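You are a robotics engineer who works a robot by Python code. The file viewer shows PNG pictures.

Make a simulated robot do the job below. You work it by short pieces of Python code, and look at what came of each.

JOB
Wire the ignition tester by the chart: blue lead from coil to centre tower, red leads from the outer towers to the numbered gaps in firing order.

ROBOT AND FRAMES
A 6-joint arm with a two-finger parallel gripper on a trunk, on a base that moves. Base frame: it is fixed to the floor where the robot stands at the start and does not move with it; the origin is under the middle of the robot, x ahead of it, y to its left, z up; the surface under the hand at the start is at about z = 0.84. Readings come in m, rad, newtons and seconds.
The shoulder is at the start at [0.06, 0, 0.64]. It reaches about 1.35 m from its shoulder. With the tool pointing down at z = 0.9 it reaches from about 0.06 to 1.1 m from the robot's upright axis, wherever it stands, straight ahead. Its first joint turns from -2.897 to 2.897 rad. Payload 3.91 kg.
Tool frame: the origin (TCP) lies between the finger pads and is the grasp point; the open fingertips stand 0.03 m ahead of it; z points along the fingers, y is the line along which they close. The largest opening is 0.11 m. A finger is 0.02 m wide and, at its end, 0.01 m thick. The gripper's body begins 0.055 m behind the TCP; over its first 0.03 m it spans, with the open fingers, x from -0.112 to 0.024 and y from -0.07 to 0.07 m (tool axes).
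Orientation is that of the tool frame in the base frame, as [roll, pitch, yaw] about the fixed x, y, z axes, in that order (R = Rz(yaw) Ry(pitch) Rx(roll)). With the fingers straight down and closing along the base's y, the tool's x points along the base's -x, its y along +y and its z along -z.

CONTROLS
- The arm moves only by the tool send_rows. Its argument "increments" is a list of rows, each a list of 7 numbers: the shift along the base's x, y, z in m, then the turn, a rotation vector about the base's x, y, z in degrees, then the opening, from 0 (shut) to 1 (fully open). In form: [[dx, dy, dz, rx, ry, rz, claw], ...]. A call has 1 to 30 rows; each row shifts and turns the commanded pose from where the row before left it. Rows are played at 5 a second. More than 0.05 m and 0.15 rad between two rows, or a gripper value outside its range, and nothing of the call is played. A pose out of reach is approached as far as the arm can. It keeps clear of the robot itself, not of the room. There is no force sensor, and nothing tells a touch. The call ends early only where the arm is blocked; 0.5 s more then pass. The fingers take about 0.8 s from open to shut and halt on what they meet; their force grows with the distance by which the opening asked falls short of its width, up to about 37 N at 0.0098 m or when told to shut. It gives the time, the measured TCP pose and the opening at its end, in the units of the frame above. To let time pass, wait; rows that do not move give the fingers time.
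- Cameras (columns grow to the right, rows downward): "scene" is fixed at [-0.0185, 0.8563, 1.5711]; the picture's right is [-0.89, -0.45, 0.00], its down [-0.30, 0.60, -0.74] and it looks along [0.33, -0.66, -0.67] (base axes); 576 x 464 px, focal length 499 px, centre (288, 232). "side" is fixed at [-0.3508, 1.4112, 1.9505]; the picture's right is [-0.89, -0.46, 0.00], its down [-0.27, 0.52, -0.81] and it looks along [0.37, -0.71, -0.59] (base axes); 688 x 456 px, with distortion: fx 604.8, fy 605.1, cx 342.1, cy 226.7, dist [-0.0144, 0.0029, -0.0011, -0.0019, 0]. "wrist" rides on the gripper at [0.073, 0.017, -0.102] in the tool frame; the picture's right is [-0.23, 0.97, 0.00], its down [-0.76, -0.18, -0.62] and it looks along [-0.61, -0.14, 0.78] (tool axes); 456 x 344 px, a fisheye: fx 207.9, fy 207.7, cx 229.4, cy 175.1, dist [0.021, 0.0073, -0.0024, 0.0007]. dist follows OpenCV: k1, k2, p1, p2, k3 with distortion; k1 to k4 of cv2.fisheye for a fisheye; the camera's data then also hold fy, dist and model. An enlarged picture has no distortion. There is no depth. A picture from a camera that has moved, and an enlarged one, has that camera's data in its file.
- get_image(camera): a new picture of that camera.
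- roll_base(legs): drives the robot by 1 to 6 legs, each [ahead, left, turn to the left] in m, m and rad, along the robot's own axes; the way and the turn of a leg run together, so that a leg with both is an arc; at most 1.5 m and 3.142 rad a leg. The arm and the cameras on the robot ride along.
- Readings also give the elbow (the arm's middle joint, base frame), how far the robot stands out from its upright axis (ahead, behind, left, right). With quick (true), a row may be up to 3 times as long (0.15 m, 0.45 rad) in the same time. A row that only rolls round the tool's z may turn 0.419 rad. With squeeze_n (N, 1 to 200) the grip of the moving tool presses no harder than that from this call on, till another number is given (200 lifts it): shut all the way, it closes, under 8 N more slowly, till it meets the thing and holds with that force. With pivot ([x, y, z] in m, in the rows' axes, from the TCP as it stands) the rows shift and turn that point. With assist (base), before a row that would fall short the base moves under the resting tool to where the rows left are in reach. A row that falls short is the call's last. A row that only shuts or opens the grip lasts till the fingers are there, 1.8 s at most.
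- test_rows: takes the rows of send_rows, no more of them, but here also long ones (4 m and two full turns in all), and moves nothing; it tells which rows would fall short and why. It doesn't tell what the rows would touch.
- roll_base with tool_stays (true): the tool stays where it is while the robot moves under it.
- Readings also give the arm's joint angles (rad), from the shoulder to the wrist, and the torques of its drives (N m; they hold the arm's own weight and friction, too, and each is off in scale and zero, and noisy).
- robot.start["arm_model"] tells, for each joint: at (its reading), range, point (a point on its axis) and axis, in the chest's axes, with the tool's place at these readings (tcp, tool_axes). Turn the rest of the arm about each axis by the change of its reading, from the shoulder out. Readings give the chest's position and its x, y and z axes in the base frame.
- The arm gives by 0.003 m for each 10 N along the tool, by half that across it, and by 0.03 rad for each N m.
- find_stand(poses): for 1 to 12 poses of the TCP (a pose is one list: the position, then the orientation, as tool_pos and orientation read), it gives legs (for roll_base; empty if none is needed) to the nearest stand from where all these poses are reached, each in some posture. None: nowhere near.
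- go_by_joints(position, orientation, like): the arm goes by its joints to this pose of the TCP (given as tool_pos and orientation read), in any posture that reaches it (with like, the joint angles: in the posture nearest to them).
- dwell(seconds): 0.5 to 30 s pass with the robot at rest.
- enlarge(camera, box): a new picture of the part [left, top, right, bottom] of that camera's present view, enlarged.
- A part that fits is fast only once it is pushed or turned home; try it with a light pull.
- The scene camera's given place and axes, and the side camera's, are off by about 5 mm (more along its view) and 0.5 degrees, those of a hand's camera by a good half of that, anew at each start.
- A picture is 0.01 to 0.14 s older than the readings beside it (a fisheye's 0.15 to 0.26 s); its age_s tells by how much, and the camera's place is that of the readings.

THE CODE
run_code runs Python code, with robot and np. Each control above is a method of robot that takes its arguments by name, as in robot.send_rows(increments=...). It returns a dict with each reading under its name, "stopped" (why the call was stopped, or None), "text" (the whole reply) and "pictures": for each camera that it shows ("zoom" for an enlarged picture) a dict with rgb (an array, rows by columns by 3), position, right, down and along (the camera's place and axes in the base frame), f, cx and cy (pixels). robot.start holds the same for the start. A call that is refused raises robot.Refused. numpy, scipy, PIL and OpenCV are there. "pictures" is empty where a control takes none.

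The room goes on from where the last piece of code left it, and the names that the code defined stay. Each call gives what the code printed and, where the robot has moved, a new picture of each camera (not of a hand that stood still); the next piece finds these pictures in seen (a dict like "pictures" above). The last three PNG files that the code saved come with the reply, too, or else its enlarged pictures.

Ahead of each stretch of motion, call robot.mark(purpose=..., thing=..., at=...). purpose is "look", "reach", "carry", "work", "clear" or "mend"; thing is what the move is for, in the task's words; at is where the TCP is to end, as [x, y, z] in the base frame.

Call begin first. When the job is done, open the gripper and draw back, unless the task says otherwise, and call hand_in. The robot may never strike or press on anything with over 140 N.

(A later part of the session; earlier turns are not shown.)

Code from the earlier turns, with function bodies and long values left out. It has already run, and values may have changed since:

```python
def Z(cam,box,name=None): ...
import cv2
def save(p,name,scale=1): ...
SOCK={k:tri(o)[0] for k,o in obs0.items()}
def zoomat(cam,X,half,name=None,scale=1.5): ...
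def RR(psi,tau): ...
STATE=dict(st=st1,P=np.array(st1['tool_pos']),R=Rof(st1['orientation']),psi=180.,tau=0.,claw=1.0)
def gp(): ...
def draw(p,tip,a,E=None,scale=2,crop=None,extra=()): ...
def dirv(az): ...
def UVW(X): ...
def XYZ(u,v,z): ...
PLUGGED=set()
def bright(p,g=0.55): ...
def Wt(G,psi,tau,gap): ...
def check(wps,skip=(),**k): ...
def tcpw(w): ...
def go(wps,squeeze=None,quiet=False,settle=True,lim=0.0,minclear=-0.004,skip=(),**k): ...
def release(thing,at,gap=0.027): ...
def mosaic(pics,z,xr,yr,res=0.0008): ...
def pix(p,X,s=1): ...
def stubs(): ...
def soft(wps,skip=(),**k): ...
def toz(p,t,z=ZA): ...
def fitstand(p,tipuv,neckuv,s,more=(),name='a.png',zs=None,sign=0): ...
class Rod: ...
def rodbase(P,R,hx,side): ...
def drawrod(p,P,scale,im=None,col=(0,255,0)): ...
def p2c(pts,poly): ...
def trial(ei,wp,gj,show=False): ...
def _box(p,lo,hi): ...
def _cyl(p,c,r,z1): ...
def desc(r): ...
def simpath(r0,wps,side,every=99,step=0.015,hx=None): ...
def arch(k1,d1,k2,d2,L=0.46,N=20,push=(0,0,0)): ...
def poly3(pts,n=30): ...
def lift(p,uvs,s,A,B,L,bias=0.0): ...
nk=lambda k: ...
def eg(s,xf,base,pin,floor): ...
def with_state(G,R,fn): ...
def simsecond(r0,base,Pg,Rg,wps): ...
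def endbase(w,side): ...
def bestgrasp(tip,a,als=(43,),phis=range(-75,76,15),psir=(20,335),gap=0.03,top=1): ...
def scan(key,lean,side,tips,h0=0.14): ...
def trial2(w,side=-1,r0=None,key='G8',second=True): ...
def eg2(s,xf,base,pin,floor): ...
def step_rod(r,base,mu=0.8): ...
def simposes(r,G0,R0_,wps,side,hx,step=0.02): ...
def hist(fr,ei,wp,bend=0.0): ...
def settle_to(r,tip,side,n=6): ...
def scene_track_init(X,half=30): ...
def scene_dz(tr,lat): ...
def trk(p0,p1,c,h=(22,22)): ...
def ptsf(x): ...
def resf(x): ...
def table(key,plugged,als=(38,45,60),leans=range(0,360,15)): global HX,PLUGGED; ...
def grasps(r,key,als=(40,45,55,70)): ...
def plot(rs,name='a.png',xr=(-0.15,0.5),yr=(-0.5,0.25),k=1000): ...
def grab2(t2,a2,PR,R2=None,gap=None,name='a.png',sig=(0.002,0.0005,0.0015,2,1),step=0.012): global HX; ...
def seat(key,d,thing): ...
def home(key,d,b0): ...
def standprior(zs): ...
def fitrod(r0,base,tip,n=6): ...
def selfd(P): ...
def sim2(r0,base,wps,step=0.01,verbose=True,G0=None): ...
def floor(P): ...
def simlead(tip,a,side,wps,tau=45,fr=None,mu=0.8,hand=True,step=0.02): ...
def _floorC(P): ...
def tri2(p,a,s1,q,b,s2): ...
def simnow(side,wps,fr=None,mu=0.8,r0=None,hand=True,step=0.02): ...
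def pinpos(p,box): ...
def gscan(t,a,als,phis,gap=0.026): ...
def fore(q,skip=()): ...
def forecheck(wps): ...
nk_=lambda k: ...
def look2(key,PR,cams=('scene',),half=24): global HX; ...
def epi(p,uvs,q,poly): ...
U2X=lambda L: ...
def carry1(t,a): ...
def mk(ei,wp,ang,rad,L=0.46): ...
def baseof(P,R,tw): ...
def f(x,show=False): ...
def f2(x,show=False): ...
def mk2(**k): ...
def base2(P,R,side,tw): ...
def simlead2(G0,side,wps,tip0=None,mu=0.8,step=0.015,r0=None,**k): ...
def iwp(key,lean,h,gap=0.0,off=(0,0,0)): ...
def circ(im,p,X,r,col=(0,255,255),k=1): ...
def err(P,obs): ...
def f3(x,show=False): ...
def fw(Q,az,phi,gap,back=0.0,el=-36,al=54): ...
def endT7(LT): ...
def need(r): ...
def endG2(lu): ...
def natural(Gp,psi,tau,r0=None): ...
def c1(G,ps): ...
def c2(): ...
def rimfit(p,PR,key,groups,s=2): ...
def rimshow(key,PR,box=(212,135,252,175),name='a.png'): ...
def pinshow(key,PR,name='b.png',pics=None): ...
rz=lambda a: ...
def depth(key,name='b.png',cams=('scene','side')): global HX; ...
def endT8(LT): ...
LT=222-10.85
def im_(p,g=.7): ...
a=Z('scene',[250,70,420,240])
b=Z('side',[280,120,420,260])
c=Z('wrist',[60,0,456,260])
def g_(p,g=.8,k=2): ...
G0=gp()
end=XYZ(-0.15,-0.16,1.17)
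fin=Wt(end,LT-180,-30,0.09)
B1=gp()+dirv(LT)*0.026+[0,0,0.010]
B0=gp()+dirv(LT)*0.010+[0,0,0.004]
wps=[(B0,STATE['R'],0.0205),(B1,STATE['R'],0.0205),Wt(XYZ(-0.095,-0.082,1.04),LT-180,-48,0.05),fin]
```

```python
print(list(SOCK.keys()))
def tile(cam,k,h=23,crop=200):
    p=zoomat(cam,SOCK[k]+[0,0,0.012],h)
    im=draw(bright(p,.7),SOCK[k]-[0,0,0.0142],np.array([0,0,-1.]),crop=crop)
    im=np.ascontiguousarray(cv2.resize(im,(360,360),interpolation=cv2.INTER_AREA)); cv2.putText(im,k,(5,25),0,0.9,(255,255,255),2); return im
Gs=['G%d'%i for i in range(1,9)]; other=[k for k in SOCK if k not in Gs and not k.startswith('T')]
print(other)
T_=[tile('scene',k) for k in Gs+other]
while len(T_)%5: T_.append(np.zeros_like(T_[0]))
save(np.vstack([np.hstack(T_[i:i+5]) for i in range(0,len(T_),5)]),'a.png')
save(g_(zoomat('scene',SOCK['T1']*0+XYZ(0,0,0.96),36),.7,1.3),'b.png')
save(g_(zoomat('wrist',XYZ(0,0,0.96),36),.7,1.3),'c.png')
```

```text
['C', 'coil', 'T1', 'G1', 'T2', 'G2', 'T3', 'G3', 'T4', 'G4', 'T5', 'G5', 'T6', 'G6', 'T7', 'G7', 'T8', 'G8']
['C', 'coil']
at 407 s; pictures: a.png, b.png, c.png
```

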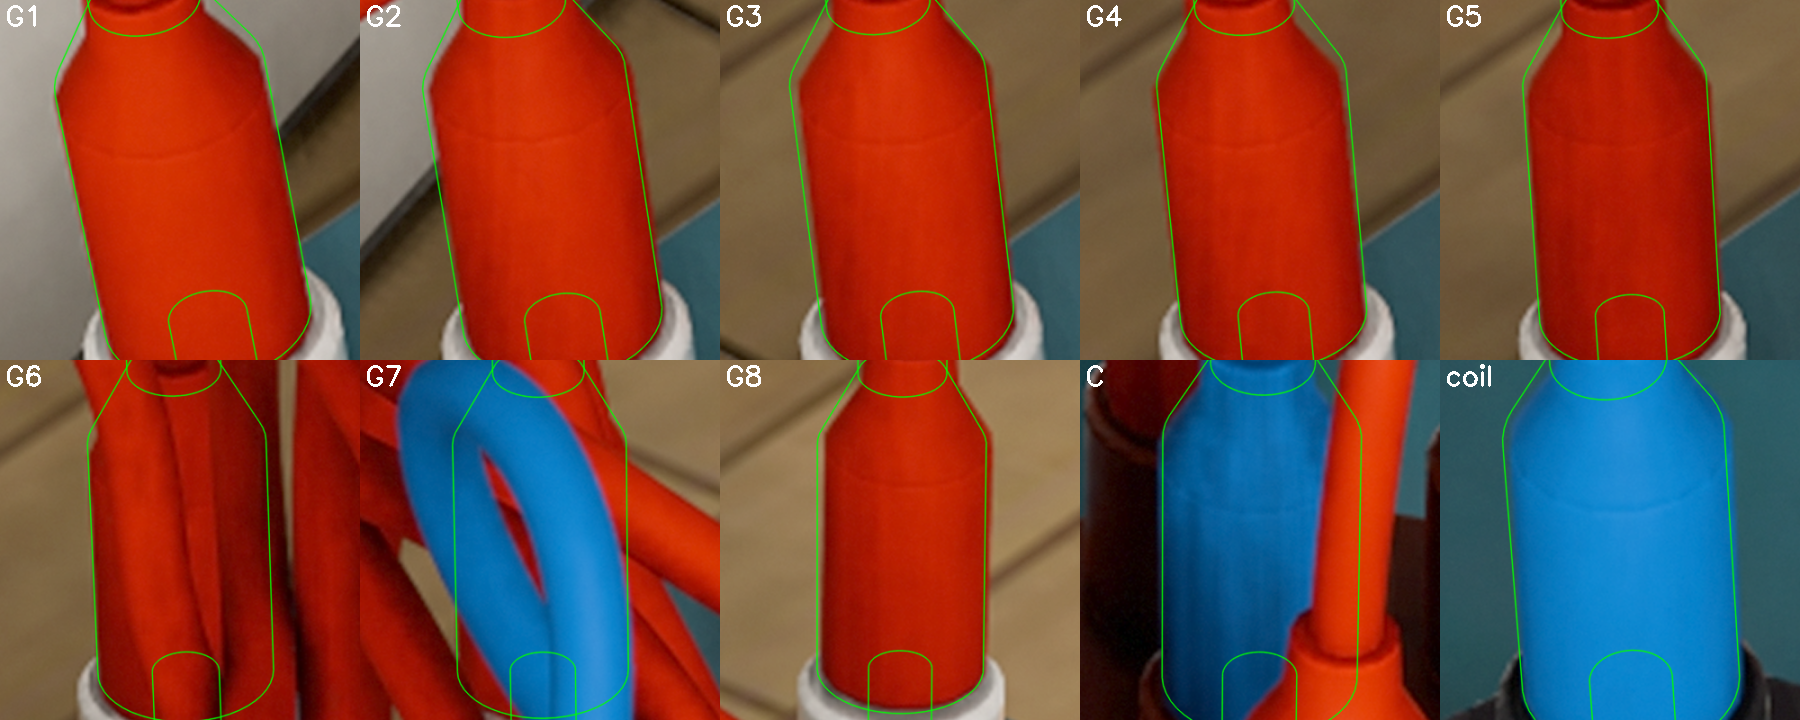

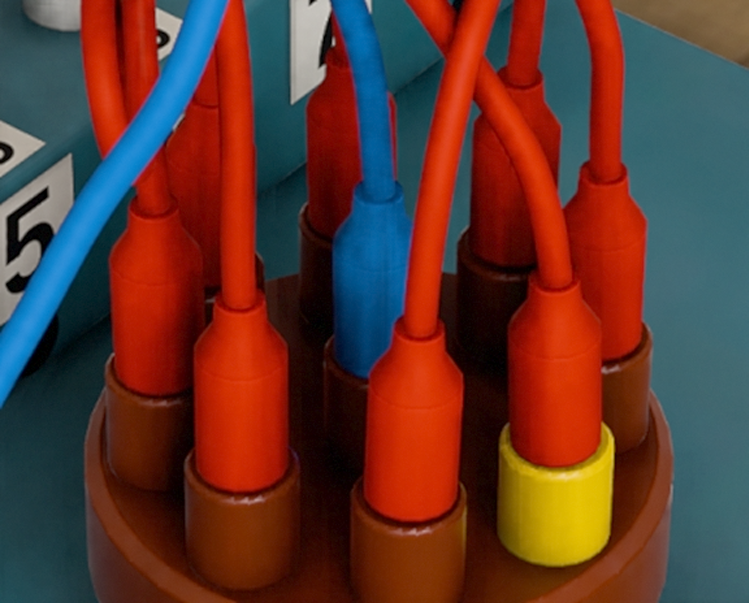

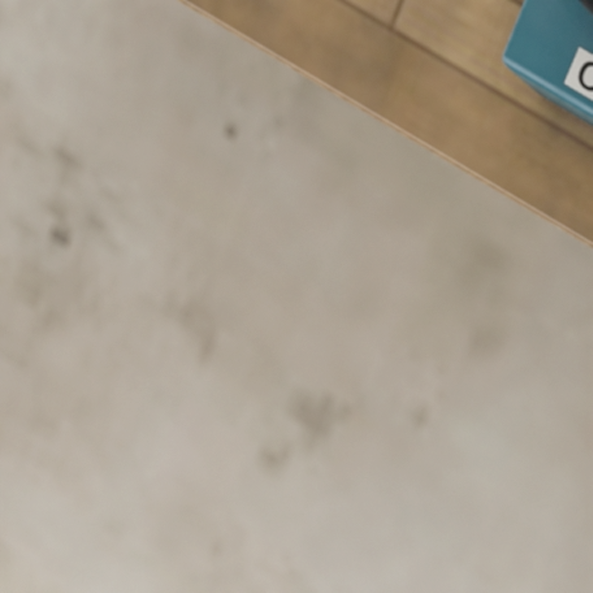

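```python
def tile(cam,k,h=23):
    p=zoomat(cam,SOCK[k]+[0,0,0.012],h)
    im=draw(bright(p,.7),SOCK[k]-[0,0,0.0142],np.array([0,0,-1.]),crop=280)
    im=np.ascontiguousarray(cv2.resize(im,(380,380),interpolation=cv2.INTER_AREA)); cv2.putText(im,k,(5,25),0,0.9,(255,255,255),2); return im
T_=[tile('scene','T%d'%i) for i in range(1,9)]
top=np.vstack([np.hstack(T_[:4]),np.hstack(T_[4:])]); save(top,'a.png')
a=g_(Z('wrist',[235,0,335,70]),.7,1.6); b=g_(Z('wrist',[165,0,265,70]),.7,1.6)
save(np.hstack([b,a]),'b.png')
ch=g_(Z('scene',[0,70,200,330]),1,1.5)
s0=robot.start['pictures']['side']['rgb']; s1=robot.get_image(camera='side')['pictures']['side']['rgb']
both=np.vstack([s0,s1]); ch=cv2.resize(ch,(int(ch.shape[1]*both.shape[0]/ch.shape[0]),both.shape[0]))
save(np.hstack([both,ch]),'c.png')
```

```text
at 407 s; pictures: a.png, b.png, c.png
```

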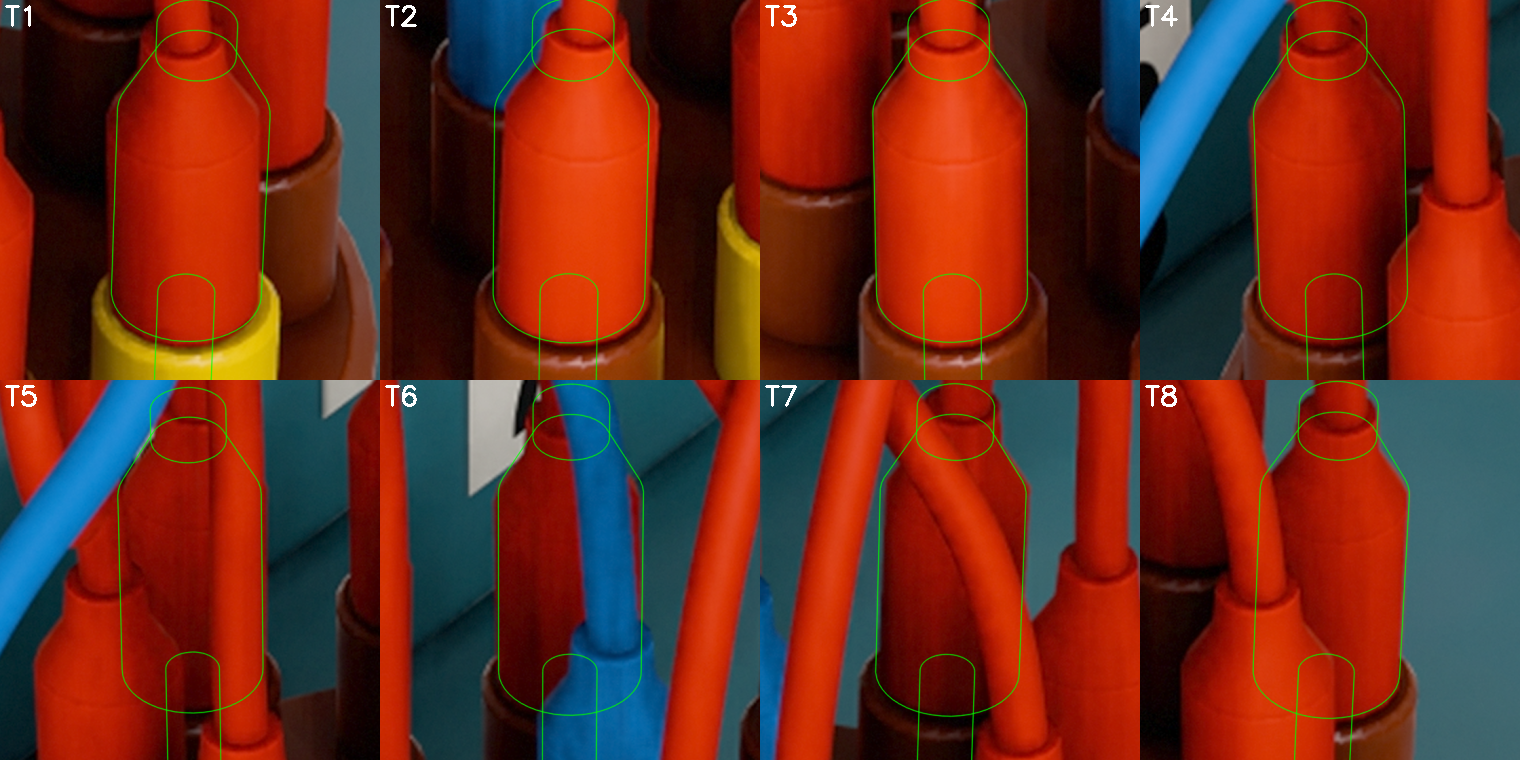

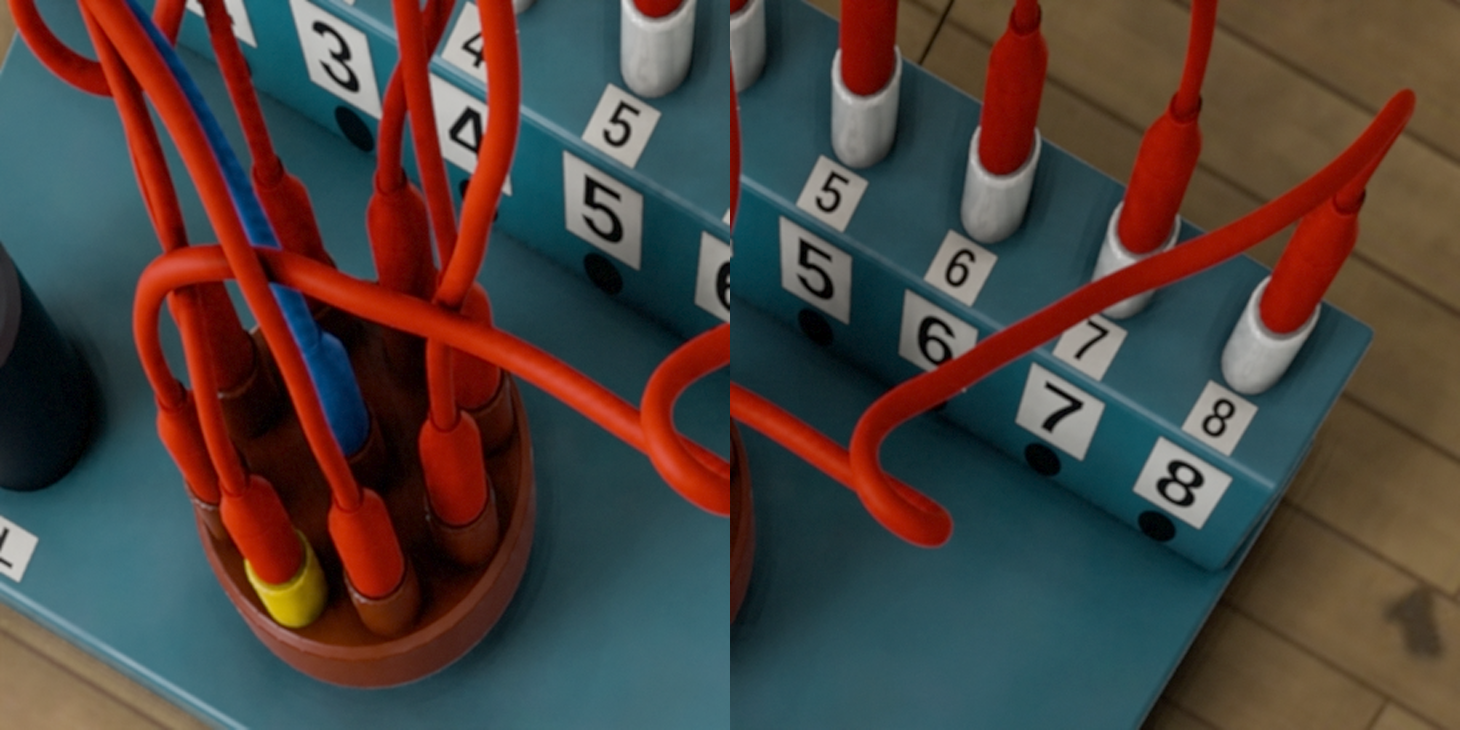

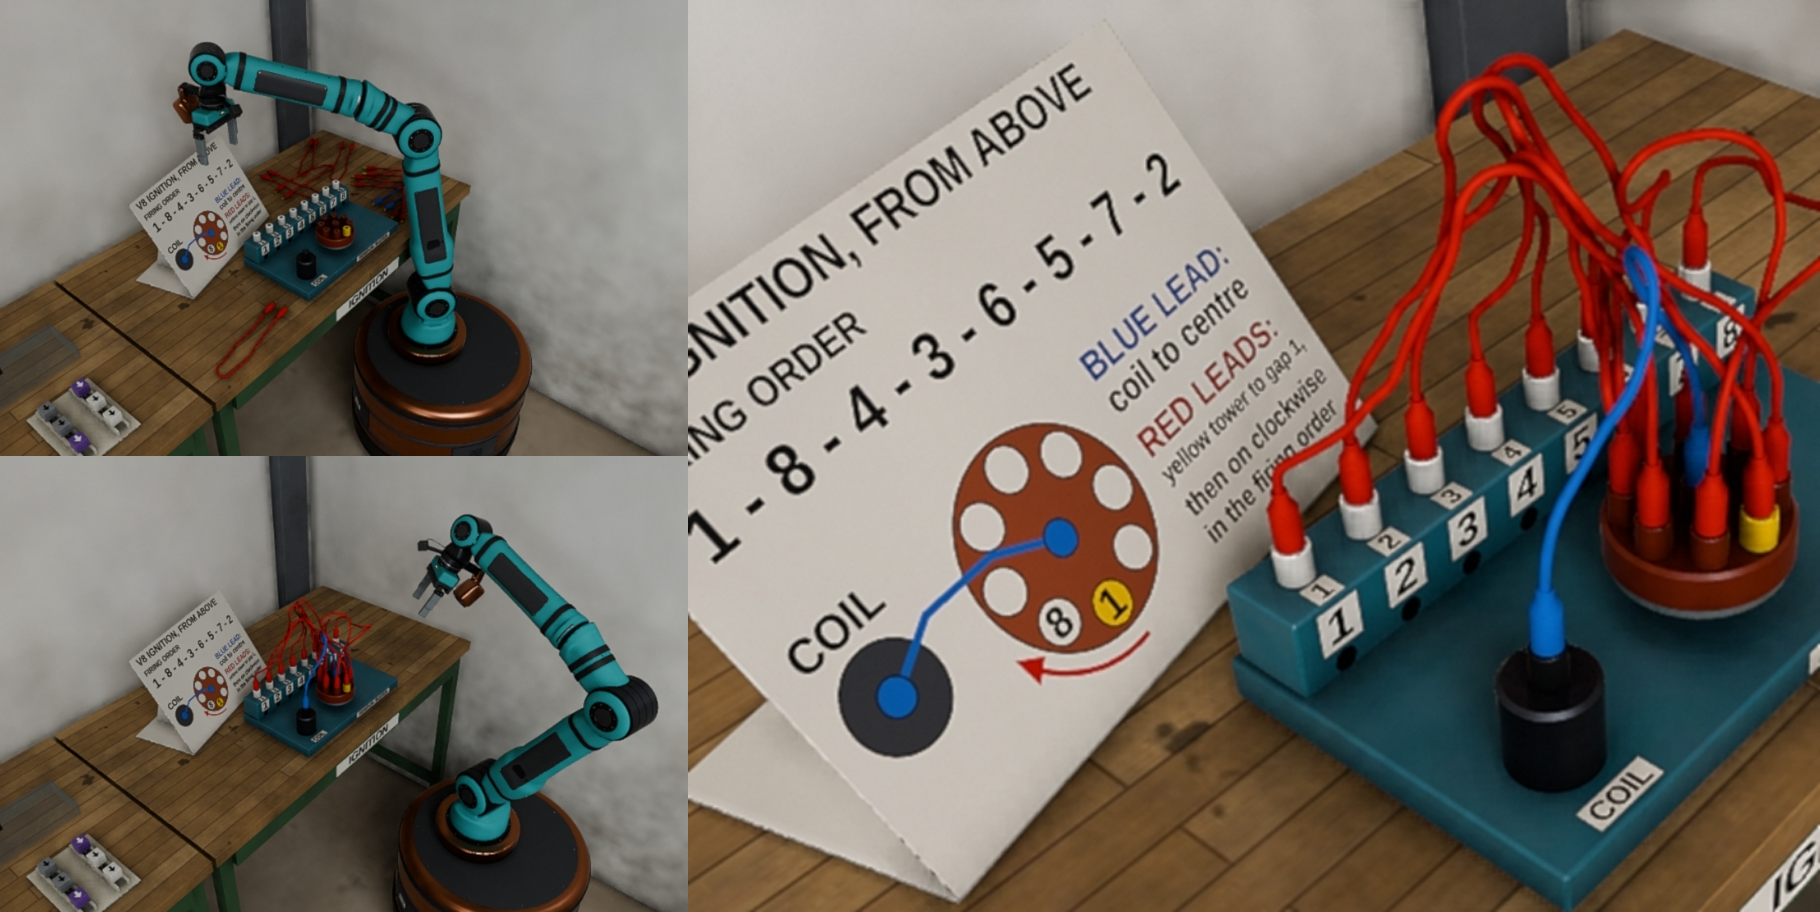

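Request:
hand_in()

```text
Handed in.
```

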